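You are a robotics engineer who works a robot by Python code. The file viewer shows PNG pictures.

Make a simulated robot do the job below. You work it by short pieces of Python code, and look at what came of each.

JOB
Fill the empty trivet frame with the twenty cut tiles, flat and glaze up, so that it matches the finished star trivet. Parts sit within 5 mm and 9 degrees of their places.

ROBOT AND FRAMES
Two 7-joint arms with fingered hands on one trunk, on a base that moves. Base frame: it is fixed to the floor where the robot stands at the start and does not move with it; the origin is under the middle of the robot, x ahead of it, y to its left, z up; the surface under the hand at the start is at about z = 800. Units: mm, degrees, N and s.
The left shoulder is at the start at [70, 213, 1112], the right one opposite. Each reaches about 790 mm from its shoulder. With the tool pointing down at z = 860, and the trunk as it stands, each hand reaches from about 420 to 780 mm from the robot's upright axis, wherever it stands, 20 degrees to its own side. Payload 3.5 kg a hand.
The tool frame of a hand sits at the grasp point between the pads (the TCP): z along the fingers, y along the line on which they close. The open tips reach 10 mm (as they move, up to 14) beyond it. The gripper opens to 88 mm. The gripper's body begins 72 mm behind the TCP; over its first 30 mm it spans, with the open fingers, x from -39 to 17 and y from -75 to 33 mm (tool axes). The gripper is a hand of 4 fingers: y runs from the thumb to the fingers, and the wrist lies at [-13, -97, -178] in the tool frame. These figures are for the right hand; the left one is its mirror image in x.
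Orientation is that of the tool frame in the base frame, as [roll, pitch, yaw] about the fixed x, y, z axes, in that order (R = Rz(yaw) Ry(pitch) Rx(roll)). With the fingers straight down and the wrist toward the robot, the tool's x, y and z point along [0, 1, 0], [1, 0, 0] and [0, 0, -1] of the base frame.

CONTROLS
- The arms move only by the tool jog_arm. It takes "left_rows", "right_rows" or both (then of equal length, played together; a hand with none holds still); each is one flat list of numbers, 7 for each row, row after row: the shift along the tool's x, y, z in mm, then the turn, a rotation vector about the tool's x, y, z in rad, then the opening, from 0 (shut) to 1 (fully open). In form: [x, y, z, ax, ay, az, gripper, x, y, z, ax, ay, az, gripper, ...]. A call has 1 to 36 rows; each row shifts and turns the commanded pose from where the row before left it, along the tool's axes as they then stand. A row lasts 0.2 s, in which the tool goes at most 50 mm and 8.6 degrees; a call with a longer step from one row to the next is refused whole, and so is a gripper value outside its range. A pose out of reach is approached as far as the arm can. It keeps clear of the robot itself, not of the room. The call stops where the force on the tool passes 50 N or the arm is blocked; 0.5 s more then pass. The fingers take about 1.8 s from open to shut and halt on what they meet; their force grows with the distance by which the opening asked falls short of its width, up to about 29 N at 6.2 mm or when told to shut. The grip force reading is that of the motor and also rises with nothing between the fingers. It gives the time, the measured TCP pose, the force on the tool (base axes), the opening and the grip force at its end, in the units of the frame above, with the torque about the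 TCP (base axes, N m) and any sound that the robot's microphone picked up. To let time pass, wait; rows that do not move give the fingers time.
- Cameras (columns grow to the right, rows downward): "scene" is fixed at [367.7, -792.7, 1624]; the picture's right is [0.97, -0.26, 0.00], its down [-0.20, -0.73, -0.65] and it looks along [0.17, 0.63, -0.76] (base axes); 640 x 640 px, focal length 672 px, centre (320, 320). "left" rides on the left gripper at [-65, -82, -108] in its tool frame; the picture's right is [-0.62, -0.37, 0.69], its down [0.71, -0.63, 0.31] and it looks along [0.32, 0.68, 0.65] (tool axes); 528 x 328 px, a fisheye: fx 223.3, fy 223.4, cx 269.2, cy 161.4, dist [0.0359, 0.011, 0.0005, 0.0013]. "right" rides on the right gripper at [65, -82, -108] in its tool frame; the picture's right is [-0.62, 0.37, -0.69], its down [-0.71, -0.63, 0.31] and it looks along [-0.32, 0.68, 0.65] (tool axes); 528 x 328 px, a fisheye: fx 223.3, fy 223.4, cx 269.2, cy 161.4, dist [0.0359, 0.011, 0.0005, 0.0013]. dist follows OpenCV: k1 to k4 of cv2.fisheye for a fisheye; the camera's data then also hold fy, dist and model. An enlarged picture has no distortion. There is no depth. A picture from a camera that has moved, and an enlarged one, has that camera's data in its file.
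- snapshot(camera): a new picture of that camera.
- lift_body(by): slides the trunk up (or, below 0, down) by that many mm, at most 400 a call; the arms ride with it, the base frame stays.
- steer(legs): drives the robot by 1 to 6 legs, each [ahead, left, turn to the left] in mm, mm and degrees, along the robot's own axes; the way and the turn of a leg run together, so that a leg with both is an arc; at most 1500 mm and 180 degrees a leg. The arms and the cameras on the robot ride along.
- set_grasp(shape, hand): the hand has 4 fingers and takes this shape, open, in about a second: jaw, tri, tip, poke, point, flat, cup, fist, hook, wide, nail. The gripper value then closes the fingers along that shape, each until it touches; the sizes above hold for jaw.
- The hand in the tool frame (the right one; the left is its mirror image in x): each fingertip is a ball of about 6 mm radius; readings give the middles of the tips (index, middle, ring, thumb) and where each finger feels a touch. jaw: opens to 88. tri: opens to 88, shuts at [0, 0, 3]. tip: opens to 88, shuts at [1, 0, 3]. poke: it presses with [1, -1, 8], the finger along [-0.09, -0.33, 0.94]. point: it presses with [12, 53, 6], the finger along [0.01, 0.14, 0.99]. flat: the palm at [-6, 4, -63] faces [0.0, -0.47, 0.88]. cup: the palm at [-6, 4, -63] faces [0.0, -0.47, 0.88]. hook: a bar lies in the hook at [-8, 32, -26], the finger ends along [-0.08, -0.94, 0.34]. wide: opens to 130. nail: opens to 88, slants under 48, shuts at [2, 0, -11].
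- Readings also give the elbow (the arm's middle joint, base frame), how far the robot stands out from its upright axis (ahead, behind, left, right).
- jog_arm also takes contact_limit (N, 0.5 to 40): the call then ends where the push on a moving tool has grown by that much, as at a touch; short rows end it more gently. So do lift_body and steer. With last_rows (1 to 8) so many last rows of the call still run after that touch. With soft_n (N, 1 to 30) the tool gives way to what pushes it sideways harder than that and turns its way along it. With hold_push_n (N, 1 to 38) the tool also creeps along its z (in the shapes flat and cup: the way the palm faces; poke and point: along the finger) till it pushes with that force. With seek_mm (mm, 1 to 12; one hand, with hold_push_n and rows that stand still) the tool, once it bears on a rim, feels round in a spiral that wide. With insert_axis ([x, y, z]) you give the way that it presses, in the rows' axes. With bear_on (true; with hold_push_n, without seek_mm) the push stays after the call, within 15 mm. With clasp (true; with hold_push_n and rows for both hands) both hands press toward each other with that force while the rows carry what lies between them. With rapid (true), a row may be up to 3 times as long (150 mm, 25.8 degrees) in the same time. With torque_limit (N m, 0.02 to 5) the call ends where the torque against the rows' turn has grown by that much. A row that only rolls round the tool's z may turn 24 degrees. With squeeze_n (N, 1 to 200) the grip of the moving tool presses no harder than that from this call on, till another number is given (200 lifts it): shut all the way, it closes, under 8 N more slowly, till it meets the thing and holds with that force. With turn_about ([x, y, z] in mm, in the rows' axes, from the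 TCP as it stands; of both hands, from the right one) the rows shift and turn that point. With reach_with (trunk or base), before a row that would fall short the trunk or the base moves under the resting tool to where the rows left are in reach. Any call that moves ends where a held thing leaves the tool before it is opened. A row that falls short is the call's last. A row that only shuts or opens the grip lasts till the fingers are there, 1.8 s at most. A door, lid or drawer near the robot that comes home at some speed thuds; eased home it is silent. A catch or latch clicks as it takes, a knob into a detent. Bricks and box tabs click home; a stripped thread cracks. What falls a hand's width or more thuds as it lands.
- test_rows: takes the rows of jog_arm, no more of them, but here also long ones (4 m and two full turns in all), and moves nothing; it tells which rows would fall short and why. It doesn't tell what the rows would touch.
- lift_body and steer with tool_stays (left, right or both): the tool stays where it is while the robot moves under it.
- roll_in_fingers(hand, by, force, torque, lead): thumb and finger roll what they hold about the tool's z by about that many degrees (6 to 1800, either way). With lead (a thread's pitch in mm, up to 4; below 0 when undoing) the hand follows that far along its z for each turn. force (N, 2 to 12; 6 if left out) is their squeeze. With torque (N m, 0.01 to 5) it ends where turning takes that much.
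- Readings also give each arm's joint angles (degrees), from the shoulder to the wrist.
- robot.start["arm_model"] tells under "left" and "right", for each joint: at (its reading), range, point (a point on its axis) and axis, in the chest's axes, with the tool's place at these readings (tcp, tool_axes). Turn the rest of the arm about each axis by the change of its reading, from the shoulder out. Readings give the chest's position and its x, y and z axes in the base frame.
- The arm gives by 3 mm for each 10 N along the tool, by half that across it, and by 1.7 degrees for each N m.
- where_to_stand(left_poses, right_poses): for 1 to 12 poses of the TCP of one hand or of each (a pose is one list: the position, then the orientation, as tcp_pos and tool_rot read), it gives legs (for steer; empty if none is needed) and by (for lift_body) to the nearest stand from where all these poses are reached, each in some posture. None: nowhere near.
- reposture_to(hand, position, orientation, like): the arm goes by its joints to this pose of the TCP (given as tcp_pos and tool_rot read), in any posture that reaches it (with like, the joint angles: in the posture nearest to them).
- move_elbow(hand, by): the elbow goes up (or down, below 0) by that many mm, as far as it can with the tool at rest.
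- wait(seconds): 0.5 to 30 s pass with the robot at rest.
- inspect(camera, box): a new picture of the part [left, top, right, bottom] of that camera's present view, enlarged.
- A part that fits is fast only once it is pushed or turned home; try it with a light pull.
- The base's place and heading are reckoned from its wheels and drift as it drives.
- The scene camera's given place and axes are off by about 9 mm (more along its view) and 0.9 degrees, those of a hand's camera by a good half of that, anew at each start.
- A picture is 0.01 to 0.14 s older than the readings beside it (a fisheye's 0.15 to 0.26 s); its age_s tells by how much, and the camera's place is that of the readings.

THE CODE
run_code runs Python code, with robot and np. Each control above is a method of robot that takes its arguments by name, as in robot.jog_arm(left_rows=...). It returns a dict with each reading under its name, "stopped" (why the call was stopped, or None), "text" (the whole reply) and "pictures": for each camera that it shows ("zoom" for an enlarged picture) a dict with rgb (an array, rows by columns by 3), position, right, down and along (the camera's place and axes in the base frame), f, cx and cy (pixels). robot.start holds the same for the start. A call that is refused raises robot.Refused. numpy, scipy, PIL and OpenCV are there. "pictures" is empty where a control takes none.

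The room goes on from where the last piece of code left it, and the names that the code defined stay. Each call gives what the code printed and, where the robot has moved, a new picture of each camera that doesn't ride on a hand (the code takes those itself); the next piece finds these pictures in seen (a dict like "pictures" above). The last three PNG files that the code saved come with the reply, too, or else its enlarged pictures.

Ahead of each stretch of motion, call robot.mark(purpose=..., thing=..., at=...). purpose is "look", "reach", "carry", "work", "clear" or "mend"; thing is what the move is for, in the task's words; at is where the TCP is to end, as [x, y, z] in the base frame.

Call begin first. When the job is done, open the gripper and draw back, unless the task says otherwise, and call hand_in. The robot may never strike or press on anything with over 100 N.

Request:
begin()

```text
The code runs in /workdir/runs/start0.
clock: 0.0
left_tcp_pos: [560.1, -49.4, 1073.3]
left_tool_rot: [-179.8, -0.1, 90.0]
left_ft_force: [0.3, -0.5, 0.2]
left_wrist_torque: [0.02, -0.02, 0.07]
left_finger_gap: 87.5
left_gripper_force: 0.1
left_shape: jaw
left_fingertips: [[-5.4, 48.9, 1.6], [8.9, 50.0, 3.0], [22.9, 50.2, -0.3], [0.0, -50.1, 0.8]]
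left_joint angles: [141.5, -10.3, 51.6, 74.7, 53.0, -23.8, -1.8]
left_elbow: [260.0, 141.2, 1325.3]
right_tcp_pos: [306.5, -472.9, 1103.1]
right_tool_rot: [-179.9, 0.0, 90.0]
right_ft_force: [-0.3, -0.7, 0.0]
right_wrist_torque: [0.0, -0.02, -0.01]
right_finger_gap: 87.6
right_gripper_force: 0.1
right_shape: jaw
right_fingertips: [[4.6, 49.4, 2.6], [-8.8, 49.8, 2.9], [-23.2, 50.4, -0.1], [-0.1, -50.7, 1.8]]
right_joint angles: [169.8, 2.7, -80.8, 116.7, -58.7, -32.5, -35.2]
right_elbow: [125.7, -254.7, 1402.0]
trunk travel left (down, up): [-675.0, 165.0]
robot x, y, heading: [1.5, 0.9, -0.3]
stands out: [624.0, 265.0, 273.0, 534.0]
chest position: [2.9, -1.5, 1112.0]
chest axes: [[1.0, 0.0, -0.0023], [0.0, 1.0, 0.0016], [0.0023, -0.0016, 1.0]]
at 0 s; pictures: scene
```

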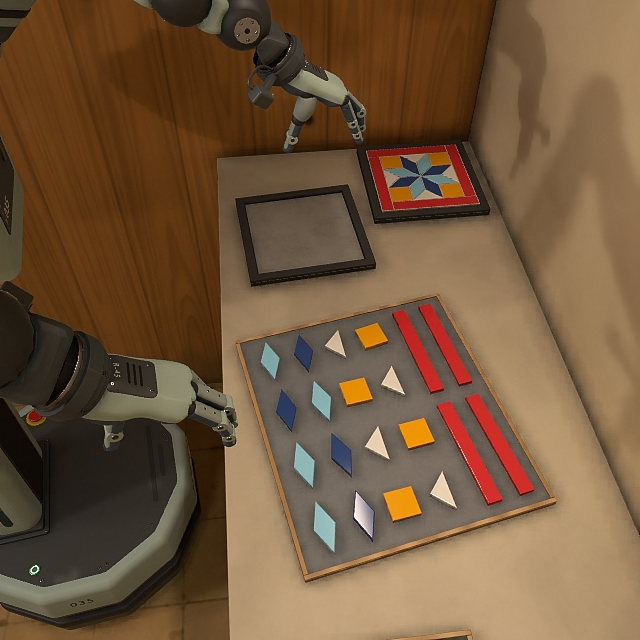

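```python
from PIL import Image
import cv2, json
print(robot.start.keys())
print({k:v for k,v in robot.start['pictures']['scene'].items() if k!='rgb'})
print(robot.start['arm_model'])
def save(p,name):
    Image.fromarray(np.asarray(p['rgb']).astype('uint8')).save(name)
a=robot.inspect(camera='scene',box=[350,110,500,260]); print(a['text']); pa=a['pictures']['zoom']; save(pa,'a.png')
print({k:v for k,v in pa.items() if k!='rgb'}, pa['rgb'].shape)
b=robot.inspect(camera='scene',box=[225,160,385,320]); pb=b['pictures']['zoom']; save(pb,'b.png')
c=robot.inspect(camera='scene',box=[230,270,570,610]); pc=c['pictures']['zoom']; save(pc,'c.png')
```

```text
dict_keys(['stopped', 'text', 'clock', 'left_tcp_pos', 'left_tool_rot', 'left_ft_force', 'left_wrist_torque', 'left_finger_gap', 'left_gripper_force', 'left_shape', 'left_fingertips', 'left_joint angles', 'left_elbow', 'right_tcp_pos', 'right_tool_rot', 'right_ft_force', 'right_wrist_torque', 'right_finger_gap', 'right_gripper_force', 'right_shape', 'right_fingertips', 'right_joint angles', 'right_elbow', 'trunk travel left (down, up)', 'robot x, y, heading', 'stands out', 'chest position', 'chest axes', 'pictures', 'arm_model'])
{'position': array([ 367.7, -792.7, 1624. ]), 'right': array([ 0.9662, -0.2577,  0.    ]), 'down': array([-0.1952, -0.7319, -0.6528]), 'along': array([ 0.1682,  0.6308, -0.7575]), 'f': 671.9, 'cx': 320.0, 'cy': 320.0, 'age_s': 0.051}
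{'left': {'at': [141.47, -10.34, 51.56, 74.74, 53.0, -23.8, -1.83], 'range': [[-66.0, 170.0], [-23.0, 147.0], [-147.0, 147.0], [2.0, 144.0], [-84.0, 84.0], [-115.0, 115.0], [-172.0, 172.0]], 'point': [[67.4, 147.2, 0.1], [67.4, 214.6, 0.0], [121.5, 198.9, 68.3], [259.3, 139.7, 213.3], [394.4, -34.7, 177.7], [457.6, -33.8, 142.6], [490.9, -33.9, 98.8]], 'axis': [[0.0, -1.0, 0.0016], [-0.7837, 0.001, 0.6211], [-0.6111, 0.1782, -0.7713], [0.6832, 0.6109, -0.4001], [0.4843, 0.0311, 0.8744], [0.0254, -0.9994, 0.0214], [-0.6047, 0.0017, 0.7964]], 'slides': [False, False, False, False, False, False, False], 'tcp': [555.2, -46.8, -34.8], 'tool_axes': [[0.0, 1.0, -0.0021], [1.0, 0.0, 0.0036], [0.0036, -0.0021, -1.0]]}, 'right': {'at': [169.79, 2.7, -80.81, 116.75, -58.65, -32.53, -35.22], 'range': [[-66.0, 170.0], [-23.0, 147.0], [-147.0, 147.0], [2.0, 144.0], [-84.0, 84.0], [-115.0, 115.0], [-172.0, 172.0]], 'point': [[67.4, -143.6, 0.5], [67.4, -211.1, 0.7], [82.9, -215.2, 87.7], [123.3, -253.1, 288.8], [141.8, -457.7, 200.9], [204.0, -480.2, 171.6], [237.2, -480.4, 127.8]], 'axis': [[0.0, -1.0, 0.0016], [0.9846, -0.0003, -0.175], [0.1748, -0.0455, 0.9835], [0.9732, 0.1593, -0.1656], [-0.2232, 0.4844, -0.8459], [-0.4598, -0.8175, -0.3468], [0.6046, -0.0021, -0.7965]], 'slides': [False, False, False, False, False, False, False], 'tcp': [301.5, -468.1, -5.9], 'tool_axes': [[0.0005, 1.0, -0.0023], [1.0, -0.0005, 0.0035], [0.0035, -0.0023, -1.0]]}}
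4.27 times; it has an f, cx and cy of its own
{'position': array([ 367.7, -792.7, 1624. ]), 'right': array([ 0.9662, -0.2577,  0.    ]), 'down': array([-0.1952, -0.7319, -0.6528]), 'along': array([ 0.1682,  0.6308, -0.7575]), 'f': 2866.8, 'cx': -128.0, 'cy': 896.0, 'age_s': 0.051} (640, 640, 3)
at 0 s; pictures: a.png, b.png, c.png
```

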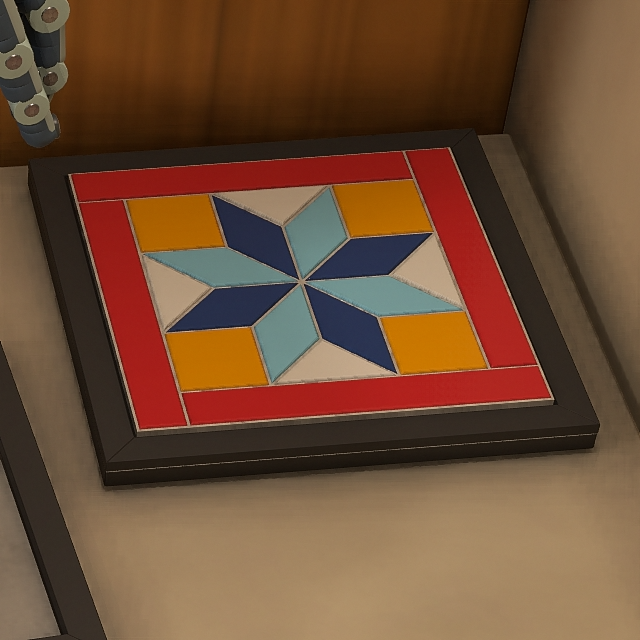

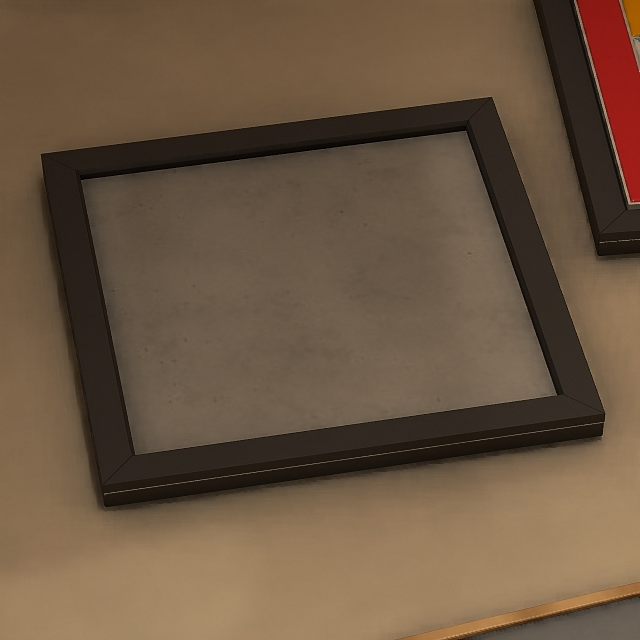

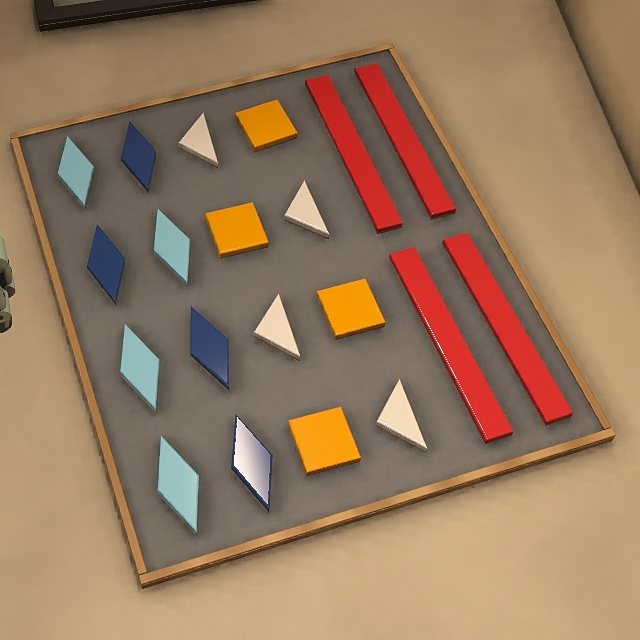

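```python
l=robot.snapshot(camera='left'); r=robot.snapshot(camera='right')
pl=l['pictures']['left']; pr=r['pictures']['right']
print({k:v for k,v in pl.items() if k!='rgb'})
print({k:v for k,v in pr.items() if k!='rgb'})
def saveup(p,name,s=2):
    im=Image.fromarray(np.asarray(p['rgb']).astype('uint8'))
    im.resize((im.width*s,im.height*s),Image.LANCZOS).save(name)
saveup(pl,'a.png'); saveup(pr,'b.png')
c=robot.inspect(camera='scene',box=[300,460,410,570]); pc=c['pictures']['zoom']; save(pc,'c.png')
```

```text
{'position': array([ 476.5, -115.9, 1182.3]), 'right': array([-0.3694, -0.6184, -0.6937]), 'down': array([-0.6291,  0.7158, -0.303 ]), 'along': array([ 0.684 ,  0.3245, -0.6534]), 'f': 223.3, 'cx': 269.2, 'cy': 161.4, 'fy': 223.4, 'dist': array([0.0359, 0.011 , 0.0005, 0.0013]), 'model': 'fisheye', 'age_s': 0.254}
{'position': array([ 225.5, -406.3, 1212.9]), 'right': array([ 0.3692, -0.6206,  0.6916]), 'down': array([-0.6307, -0.7141, -0.304 ]), 'along': array([ 0.6826, -0.3239, -0.655 ]), 'f': 223.3, 'cx': 269.2, 'cy': 161.4, 'fy': 223.4, 'dist': array([0.0359, 0.011 , 0.0005, 0.0013]), 'model': 'fisheye', 'age_s': 0.234}
at 0 s; pictures: a.png, b.png, c.png
```

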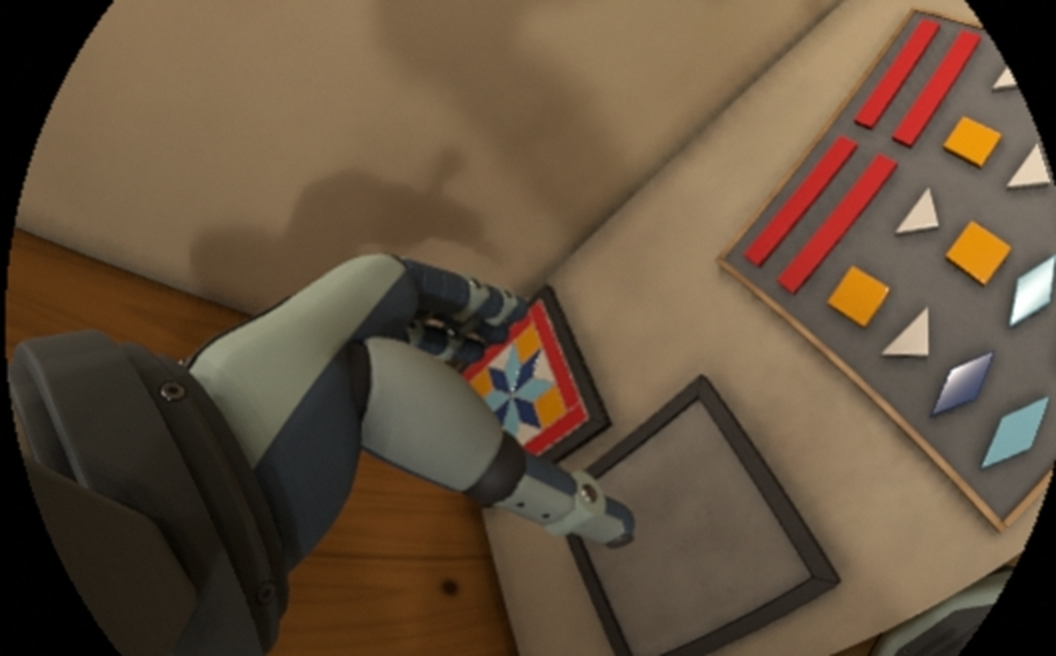

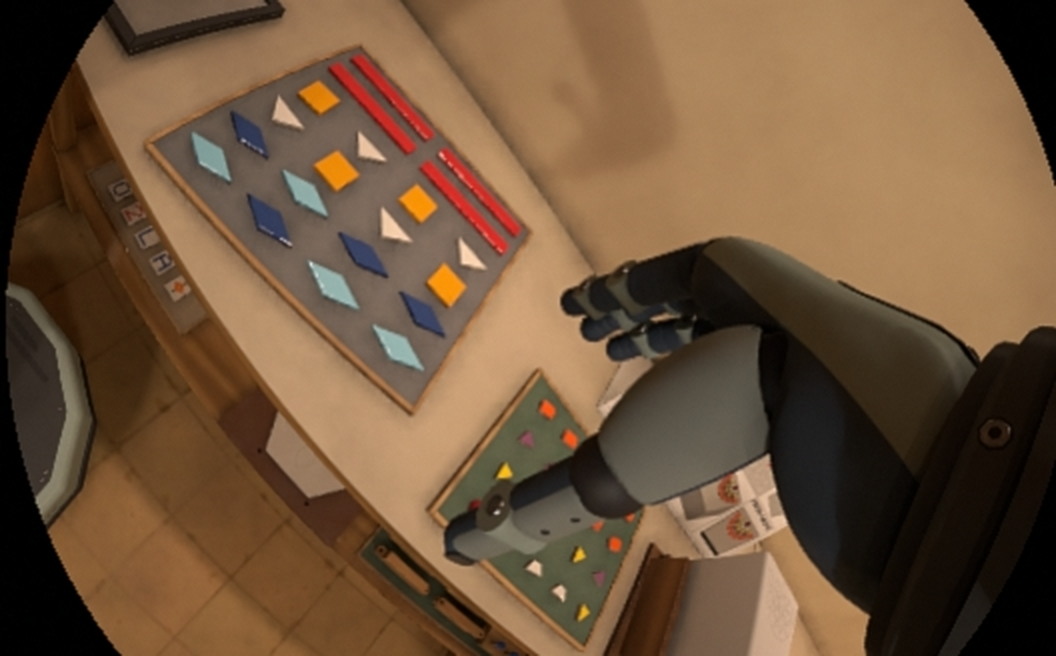

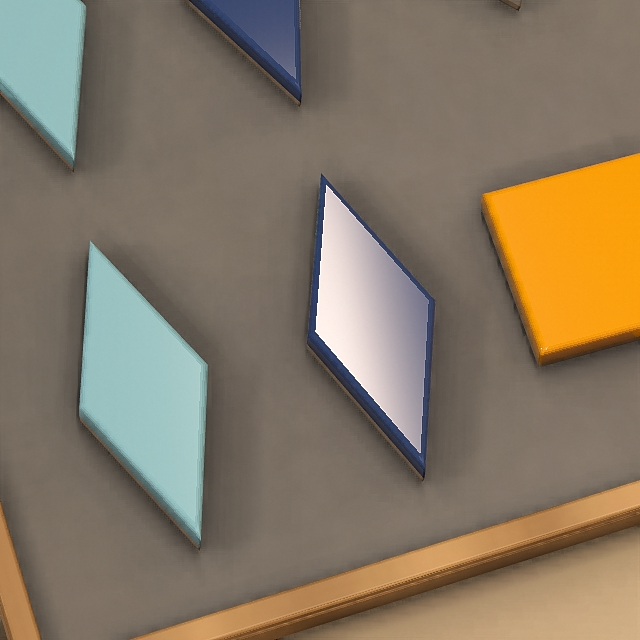

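```python
from scipy.spatial.transform import Rotation as Rot
from scipy.optimize import least_squares
def camR(p):
    M=np.array([p['right'],p['down'],p['along']],float).T
    u,s,vt=np.linalg.svd(M); return u@vt
def proj(p,X,R=None,t=None):
    R=camR(p) if R is None else R; t=np.array(p['position'],float) if t is None else t
    Y=(np.asarray(X,float)-t)@R
    x=Y[...,0]/Y[...,2]; y=Y[...,1]/Y[...,2]
    if p.get('model')=='fisheye':
        r=np.hypot(Y[...,0],Y[...,1]); th=np.arctan2(r,Y[...,2]); k=p['dist']
        td=th*(1+k[0]*th**2+k[1]*th**4+k[2]*th**6+k[3]*th**8)
        x=Y[...,0]/np.maximum(r,1e-9)*td; y=Y[...,1]/np.maximum(r,1e-9)*td
    return np.stack([p['f']*x+p['cx'],p.get('fy',p['f'])*y+p['cy']],-1)
def ray(p,uv,R=None):
    R=camR(p) if R is None else R
    uv=np.asarray(uv,float)
    x=(uv[...,0]-p['cx'])/p['f']; y=(uv[...,1]-p['cy'])/p.get('fy',p['f'])
    if p.get('model')=='fisheye':
        td=np.hypot(x,y); th=td.copy(); k=p['dist']
        for _ in range(20): th=td/(1+k[0]*th**2+k[1]*th**4+k[2]*th**6+k[3]*th**8)
        d=np.stack([x/np.maximum(td,1e-9)*np.sin(th),y/np.maximum(td,1e-9)*np.sin(th),np.cos(th)],-1)
    else:
        d=np.stack([x,y,np.ones_like(x)],-1)
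    d=d/np.linalg.norm(d,axis=-1,keepdims=True)
    return d@R.T
def unproj(p,uv,z,R=None,t=None):
    t=np.array(p['position'],float) if t is None else t
    d=ray(p,uv,R); s=(z-t[2])/d[...,2]
    return t+d*np.asarray(s)[...,None]
def rectify(p,x0,x1,y0,y1,z,s=3,R=None,t=None):
    # image: up = +x, left = +y
    H=int((x1-x0)*s); W=int((y1-y0)*s)
    rr,cc=np.mgrid[0:H,0:W]
    X=np.stack([x1-(rr+.5)/s,y1-(cc+.5)/s,np.full(rr.shape,z,float)],-1)
    uv=proj(p,X,R,t)-0.5
    return cv2.remap(np.asarray(p['rgb']).astype('uint8'),uv[...,0].astype('float32'),uv[...,1].astype('float32'),cv2.INTER_LINEAR)
S0=robot.start['pictures']['scene']
for n,uv in dict(f1=(235,198),f2=(348,184),f3=(376,264),f4=(251,282),m1=(357,148),m2=(461,140),m3=(490,208),m4=(375,218),t1=(236,341),t2=(439,294),t3=(556,499),t4=(305,577),tab=(217,157),tab2=(230,640),wall=(470,139),wall2=(640,535)).items():
    print(n,unproj(S0,uv,808).round(1))
Image.fromarray(rectify(S0,300,950,-650,450,808,1.2)).save('a.png')
```

```text
f1 [471.7 224.2 808. ]
f2 [691.3 209.7 808. ]
f3 [675.3 -14.7 808. ]
f4 [458.3  -1.5 808. ]
m1 [742.8 318.5 808. ]
m2 [960.5 289.7 808. ]
m3 [927.8  72.2 808. ]
m4 [710.9 100.6 808. ]
t1 [ 411.  -121.2  808. ]
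t2 [ 754.3 -109.1  808. ]
t3 [ 766.8 -490.2  808. ]
t4 [ 426.  -503.8  808. ]
tab [459.6 362.1 808. ]
tab2 [ 326.3 -550.8  808. ]
wall [980.1 288.1 808. ]
wall2 [ 845.6 -561.5  808. ]
at 0 s; pictures: a.png
```

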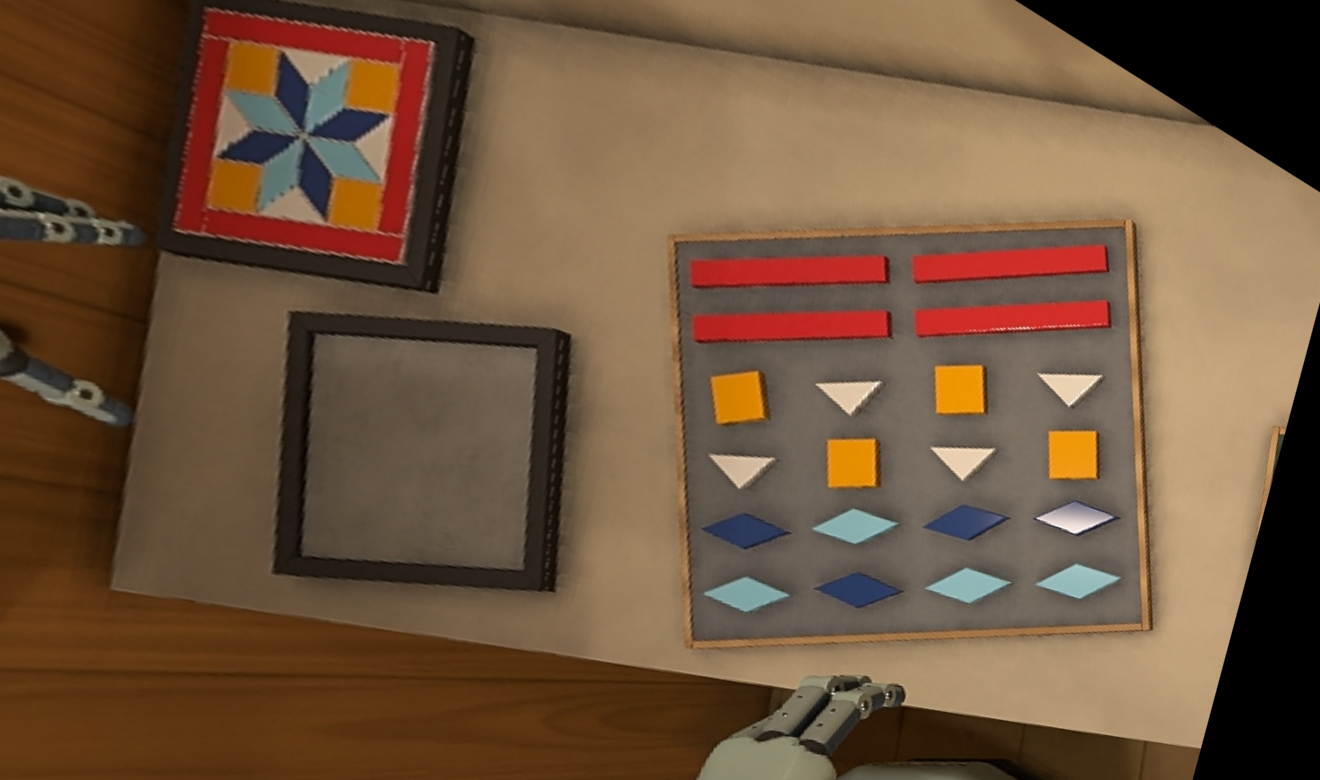

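```python
def zoom(cam,box):
    return robot.inspect(camera=cam,box=[float(b) for b in box])['pictures']['zoom']
def mosaic(cam,u0,v0,nu,nv,step=100,k=6):
    out=np.zeros((nv*step*k,nu*step*k,3),'uint8')
    base=None
    for i in range(nu):
        for j in range(nv):
            a=u0+i*step; b=v0+j*step
            a0=min(max(a-3,0),640-106); b0=min(max(b-3,0),640-106)
            z=zoom(cam,[a0,b0,a0+106,b0+106])
            if base is None:
                base={kk:v for kk,v in z.items() if kk!='rgb'}
                base['f']=671.9*k; base['cx']=(320-u0)*k; base['cy']=(320-v0)*k
            rr,cc=np.mgrid[j*step*k:(j+1)*step*k,i*step*k:(i+1)*step*k]
            x=(cc+.5-base['cx'])/base['f']*z['f']+z['cx']-.5; y=(rr+.5-base['cy'])/base['f']*z['f']+z['cy']-.5
            out[j*step*k:(j+1)*step*k,i*step*k:(i+1)*step*k]=cv2.remap(np.asarray(z['rgb']).astype('uint8'),x.astype('float32'),y.astype('float32'),cv2.INTER_LINEAR)
    base['rgb']=out
    return base
import time
t=time.time()
M0=mosaic('scene',210,120,4,5)
print(time.time()-t)
Image.fromarray(rectify(M0,695,975,55,335,812,4)).save('a.png')
Image.fromarray(rectify(M0,440,720,-35,245,812,4)).save('b.png')
Image.fromarray(rectify(M0,400,780,-520,-100,808,3)).save('c.png')
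```

```text
14.150089502334595
at 0 s; pictures: a.png, b.png, c.png
```

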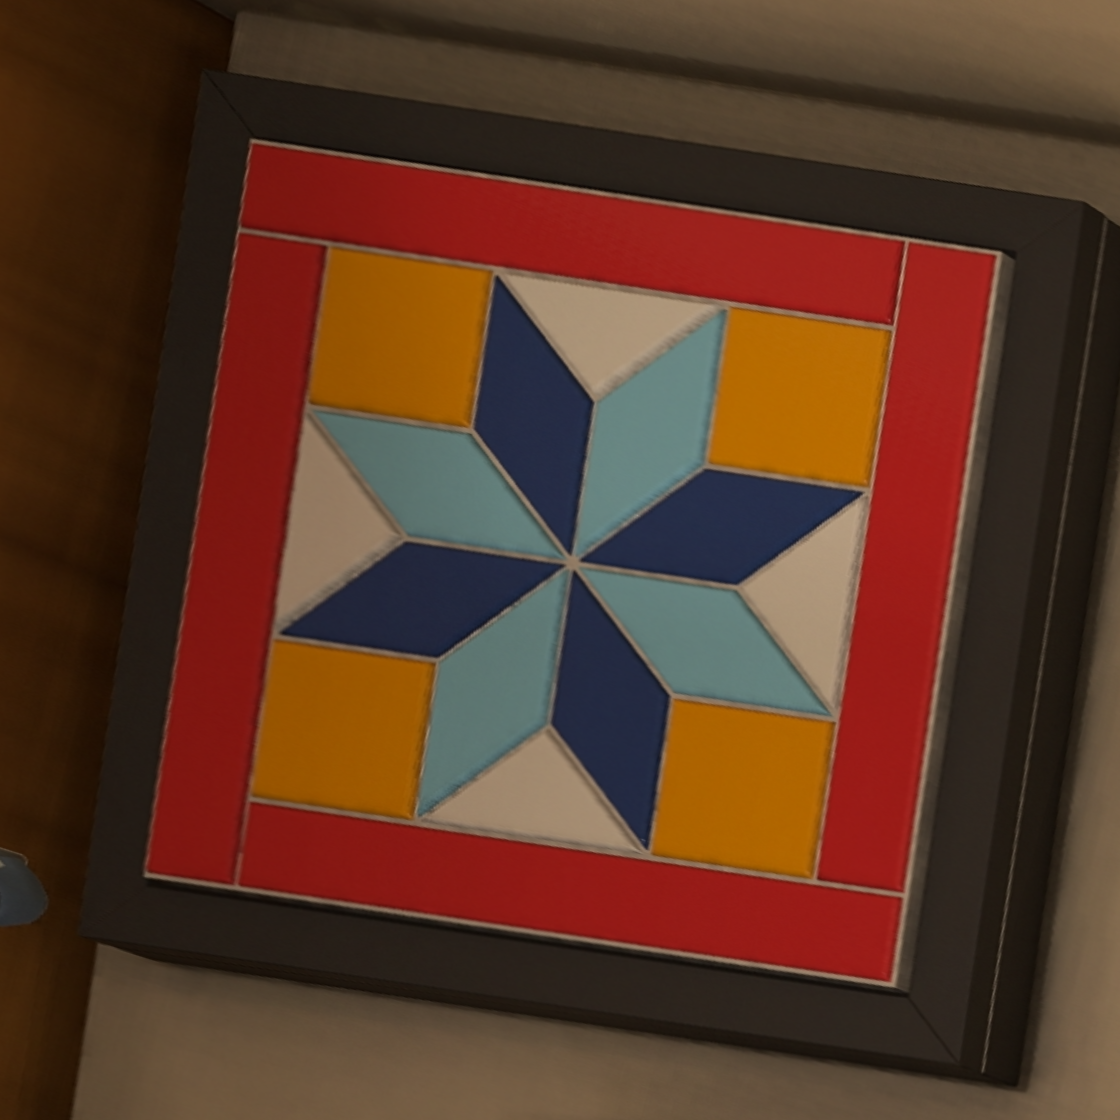

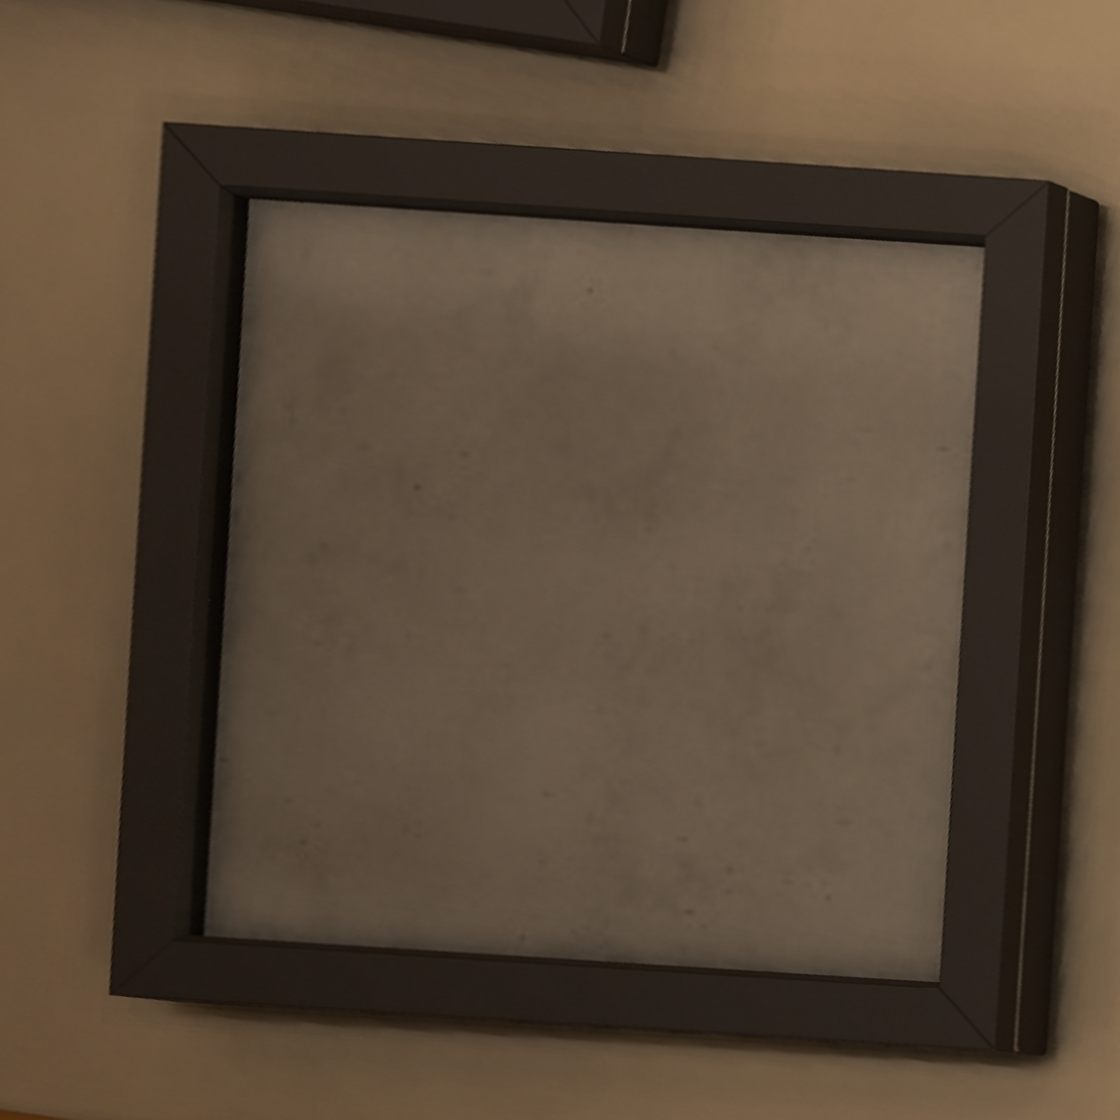

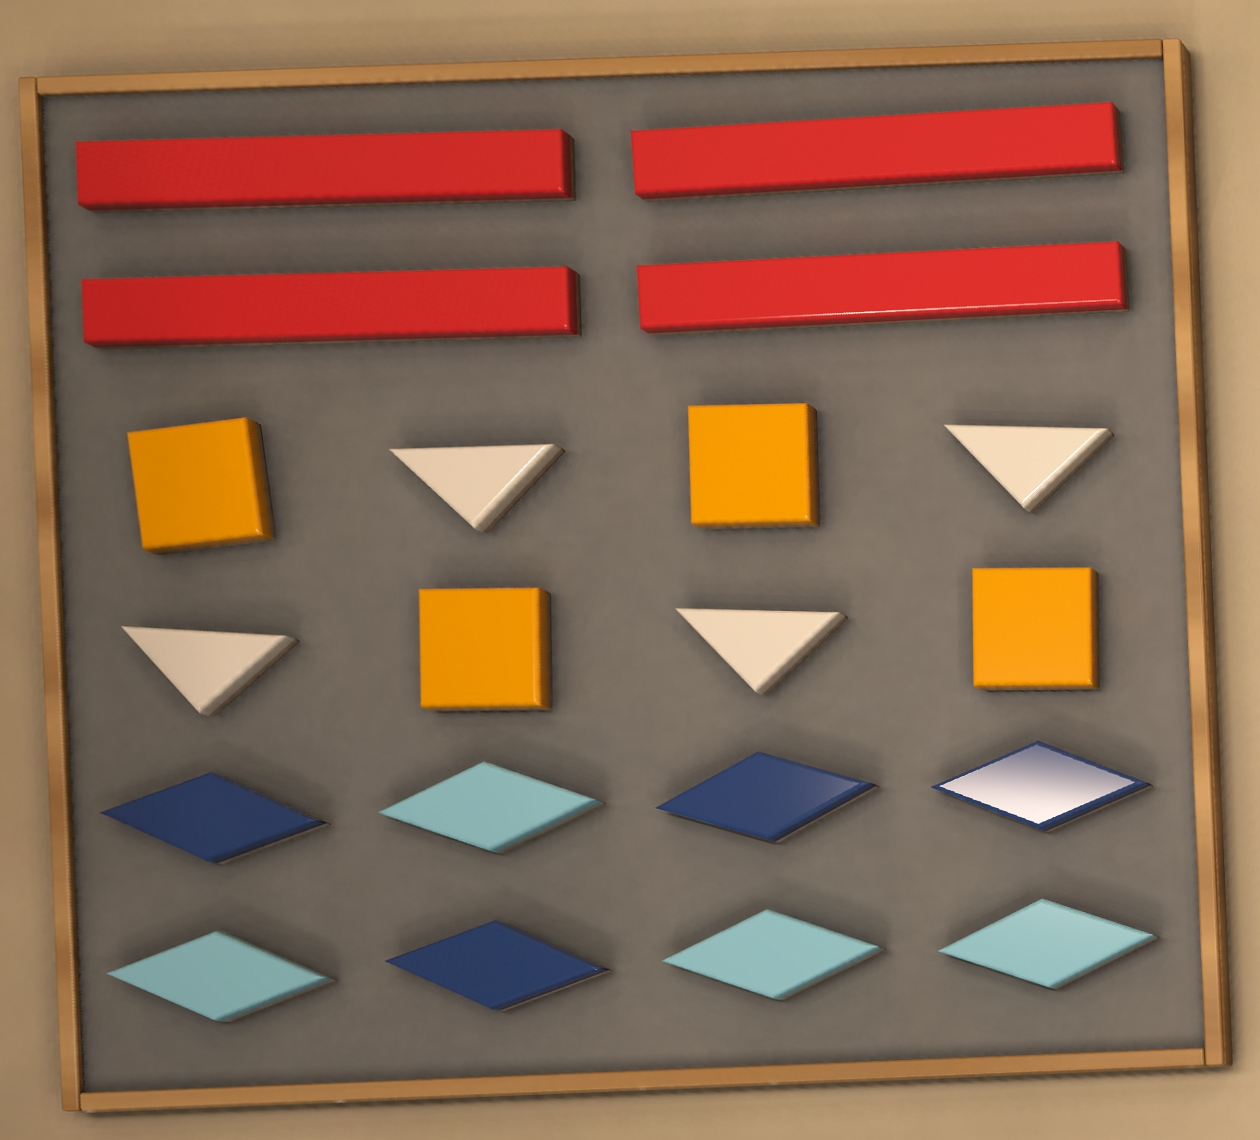

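```python
def crop(p,X,w=150,s=3,R=None,t=None):
    u,v=proj(p,X,R,t); u=int(u); v=int(v)
    im=Image.fromarray(np.asarray(p['rgb']).astype('uint8')).crop((u-w,v-w,u+w,v+w)).resize((2*w*s,2*w*s),Image.BICUBIC)
    return np.array(im)
def bright(im,g=0.6): return (255*(im/255.)**g).astype('uint8')
ims=[crop(M0,[570,-455,808],150,2),crop(M0,[630,-445,808],150,2),crop(M0,[465,-450,808],170,2)[:600,:600],crop(M0,[690,-470,808],150,2)]
Image.fromarray(np.vstack([np.hstack(ims[:2]),np.hstack(ims[2:])])).save('a.png')
ims=[bright(crop(M0,X,100,3)) for X in ([480,205,810],[675,195,810],[468,10,810],[665,0,810])]
Image.fromarray(np.vstack([np.hstack(ims[:2]),np.hstack(ims[2:])])).save('b.png')
ims=[bright(crop(M0,X,100,3)) for X in ([750,300,810],[940,275,810],[720,105,810],[915,85,810])]
Image.fromarray(np.vstack([np.hstack(ims[:2]),np.hstack(ims[2:])])).save('c.png')
```

```text
at 0 s; pictures: a.png, b.png, c.png
```

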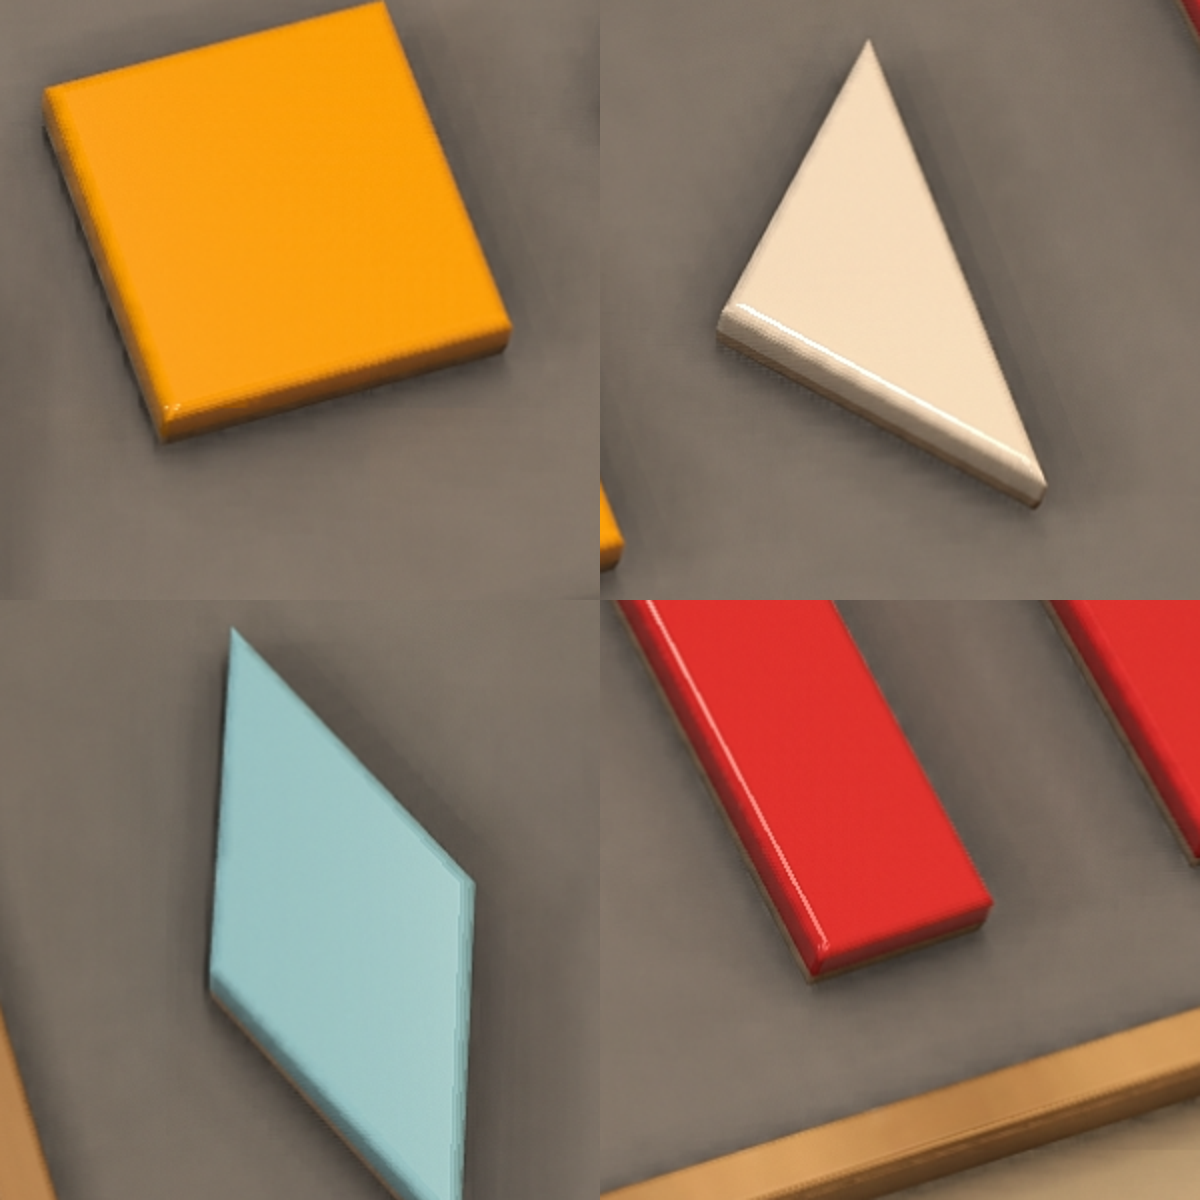

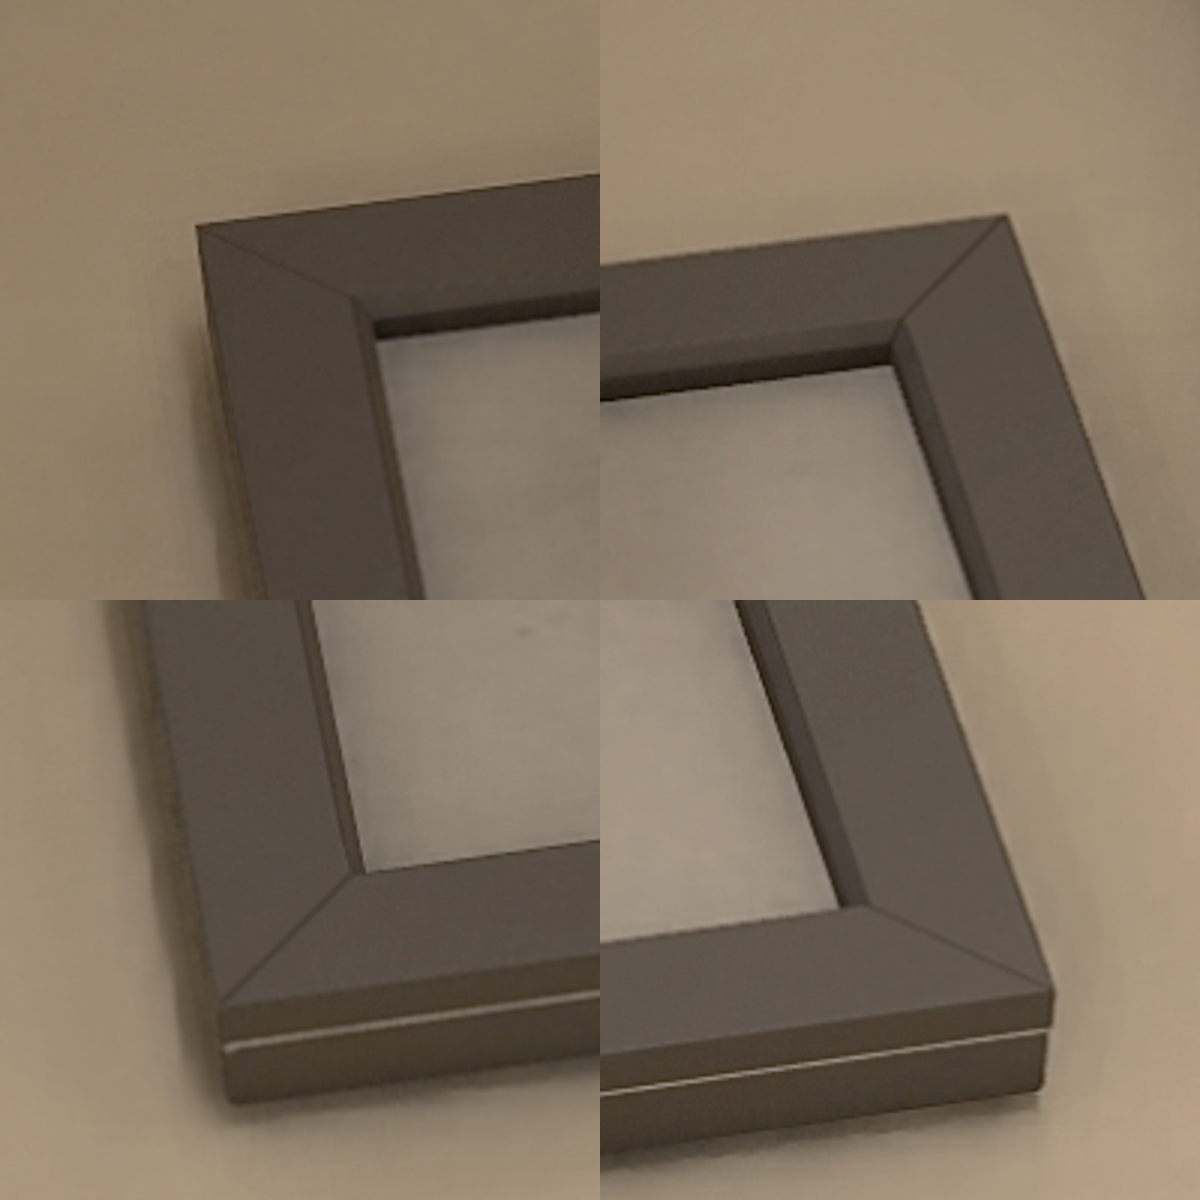

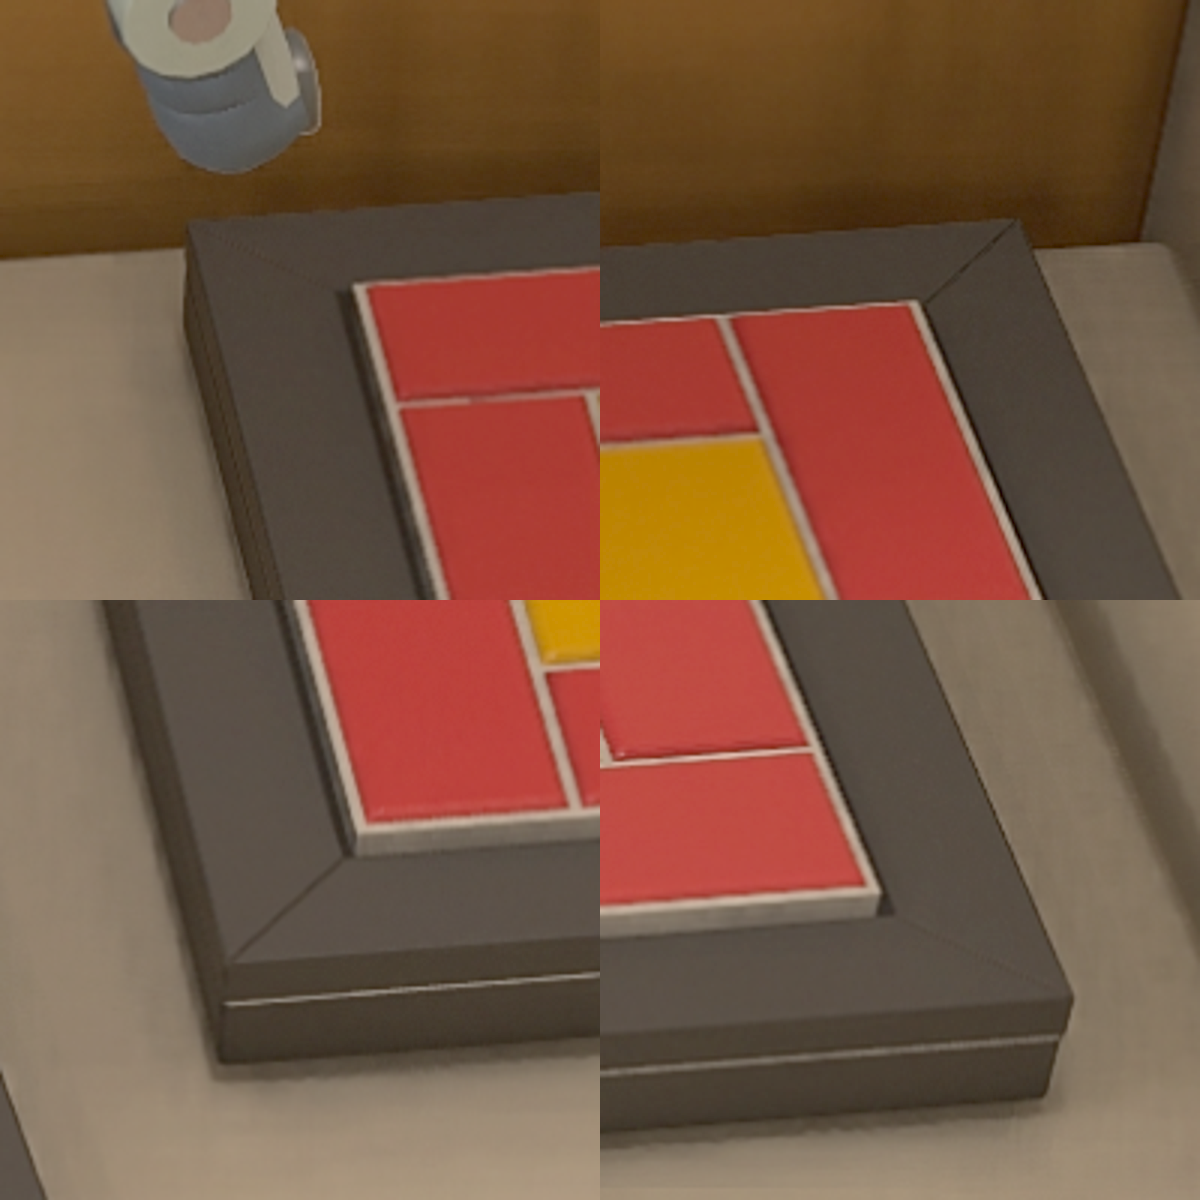

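```python
AM=robot.start['arm_model']
def fk(hand,q,chest=(2.9,-1.5,1112.),full=False):
    m=AM[hand]; R=np.eye(3); t=np.zeros(3); pts=[]; axs=[]
    for i in range(7):
        a=np.array(m['axis'][i]); a/=np.linalg.norm(a); p=np.array(m['point'][i])
        pts.append(R@p+t+chest); axs.append(R@a)
        th=np.radians(q[i]-m['at'][i]); K=np.array([[0,-a[2],a[1]],[a[2],0,-a[0]],[-a[1],a[0],0]])
        Ri=np.eye(3)+np.sin(th)*K+(1-np.cos(th))*K@K
        t=R@(p-Ri@p)+t; R=R@Ri
    P=R@np.array(m['tcp'])+t+chest; Rt=R@np.array(m['tool_axes']).T
    return (P,Rt,np.array(pts),np.array(axs)) if full else (P,Rt)
def Rdown(yaw): # yaw: turn from the neutral pose (fingers down, wrist toward robot)
    return Rot.from_euler('xyz',[180,0,90+yaw],degrees=True).as_matrix()
def ik(hand,P,R,q0,chest=(2.9,-1.5,1112.),margin=3,it=80):
    rg=np.array(AM[hand]['range']); lo=rg[:,0]+margin; hi=rg[:,1]-margin
    q=np.clip(np.array(q0,float),lo,hi)
    for _ in range(it):
        p,r,pts,ax=fk(hand,q,chest,True)
        e=np.r_[(P-p),200*Rot.from_matrix(R@r.T).as_rotvec()]
        if np.linalg.norm(e)<0.3: break
        J=np.vstack([np.cross(ax,p-pts).T,200*ax.T])
        free=np.ones(7,bool)
        for k in range(3):
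            Jf=J*free
            dq=np.degrees(Jf.T@np.linalg.solve(Jf@Jf.T+100*np.eye(6),e))
            bad=((q<=lo+1e-6)&(dq<0))|((q>=hi-1e-6)&(dq>0))
            if not (bad&free).any(): break
            free&=~bad
        s=np.abs(dq).max()
        if s>15: dq*=15/s
        q=np.clip(q+dq,lo,hi)
    return q,np.linalg.norm(e)
qR=AM['right']['at']; qL=AM['left']['at']
print(fk('right',qR), robot.start['right_tcp_pos'])
def yawrange(hand,P,chest,q0):
    q,e=ik(hand,np.array(P,float),Rdown(0),q0,chest,it=200)
    y0=0
    if e>1:
        for y0 in (30,-30,60,-60):
            q,e=ik(hand,np.array(P,float),Rdown(y0),q0,chest,it=200)
            if e<1: break
        else: return None
    out=[]
    for sg in (-1,1):
        qq=q.copy(); y=y0
        while abs(y)<200:
            q2,e=ik(hand,np.array(P,float),Rdown(y+sg*5),qq,chest)
            if e>1: break
            qq=q2; y+=sg*5
        out.append(y)
    return out
pts={'fc':(575,105),'f_near':(520,108),'f_far':(630,101),'f_left':(578,160),'f_right':(571,50),'f_fl':(625,150),'f_farstrip':(655,110),'t1':(455,-175),'t2':(460,-450),'tri1':(560,-170),'tri2':(620,-260),'tri3':(565,-355),'tri4':(628,-445),'s':(730,-400),'s2':(725,-210)}
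for dz in (0,-100,100):
    print('dz',dz)
    for n,p in pts.items():
        print(' ',n,yawrange('right',[p[0],p[1],815],(2.9,-1.5,1112.+dz),qR),yawrange('left',[p[0],p[1],815],(2.9,-1.5,1112.+dz),qL))
print(unproj(S0,(200,385),0),unproj(S0,(100,395),0))
```

```text
(array([ 304.4, -469.6, 1106.1]), array([[ 5.0e-04,  1.0e+00,  3.5e-03],
       [ 1.0e+00, -5.0e-04, -2.3e-03],
       [-2.3e-03,  3.5e-03, -1.0e+00]])) [306.5, -472.9, 1103.1]
dz 0
  fc [-30, 100] [-130, 70]
  f_near [-10, 125] [-200, 90]
  f_far [-10, 70] [-95, 55]
  f_left [5, 75] [-130, 85]
  f_right [-25, 110] [-130, 55]
  f_fl None [-95, 65]
  f_farstrip None [-80, 45]
  t1 [-200, 200] [-125, -10]
  t2 [-200, 200] None
  tri1 [-95, 150] [-80, -5]
  tri2 [-115, 90] None
  tri3 [-150, 105] None
  tri4 [-100, 40] None
  s None None
  s2 [-45, 30] None
dz -100
  fc [-10, 105] [-140, 70]
  f_near [-10, 135] [-200, 85]
  f_far [-10, 75] [-100, 55]
  f_left [15, 85] [-140, 85]
  f_right [-25, 120] [-135, 55]
  f_fl None [-105, 70]
  f_farstrip [30, 55] [-85, 50]
  t1 [-200, 200] [-130, -15]
  t2 [-200, 200] None
  tri1 [-95, 170] [-90, -15]
  tri2 [-120, 95] None
  tri3 [-160, 115] None
  tri4 [-105, 45] None
  s [-40, -10] None
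  s2 [-50, 40] None
dz 100
  fc [-20, 80] [-110, 65]
  f_near [-35, 110] [-155, 80]
  f_far None [-75, 45]
  f_left [15, 45] [-105, 75]
  f_right [-45, 95] [-110, 85]
  f_fl None [-75, 60]
  f_farstrip None [-60, 40]
  t1 [-200, 200] [-110, 15]
  t2 [-200, 125] None
  tri1 [-85, 120] [-55, -15]
  tri2 [-95, 70] None
  tri3 [-130, 80] None
  tri4 [-80, 20] None
  s None None
  s2 None None
[321.72424187 406.51947691   0.        ] [ 35.33246033 446.19350203   0.        ]
at 0 s; pictures: none, as the robot has not moved
```

```python
def zoomat(cam,base,X,half=44):
    u,v=proj(base,X)
    W,H=(640,640) if cam=='scene' else (528,328)
    u=min(max(u,half),W-half); v=min(max(v,half),H-half)
    return zoom(cam,[u-half,v-half,u+half,v+half])
z1=zoomat('left',pl,[575,105,812],80); print({k:v for k,v in z1.items() if k!='rgb'},z1['rgb'].shape); save(z1,'a.png')
z2=zoomat('left',pl,[560,-180,808],44); print({k:v for k,v in z2.items() if k!='rgb'},z2['rgb'].shape); save(z2,'b.png')
z3=zoomat('right',pr,[520,-350,808],44); print({k:v for k,v in z3.items() if k!='rgb'},z3['rgb'].shape); save(z3,'c.png')
```

```text
{'position': array([ 476.5, -115.9, 1182.3]), 'right': array([-0.3694, -0.6184, -0.6937]), 'down': array([-0.6291,  0.7158, -0.303 ]), 'along': array([ 0.684 ,  0.3245, -0.6534]), 'f': 540.7, 'cx': 111.2, 'cy': -16.1, 'age_s': 0.254} (528, 528, 3)
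{'position': array([ 476.5, -115.9, 1182.3]), 'right': array([-0.3694, -0.6184, -0.6937]), 'down': array([-0.6291,  0.7158, -0.303 ]), 'along': array([ 0.684 ,  0.3245, -0.6534]), 'f': 703.4, 'cx': -458.1, 'cy': 218.4, 'age_s': 0.254} (528, 528, 3)
{'position': array([ 225.5, -406.3, 1212.9]), 'right': array([ 0.3692, -0.6206,  0.6916]), 'down': array([-0.6307, -0.7141, -0.304 ]), 'along': array([ 0.6826, -0.3239, -0.655 ]), 'f': 1023.5, 'cx': 769.1, 'cy': 525.3, 'age_s': 0.234} (528, 528, 3)
at 0 s; pictures: a.png, b.png, c.png
```

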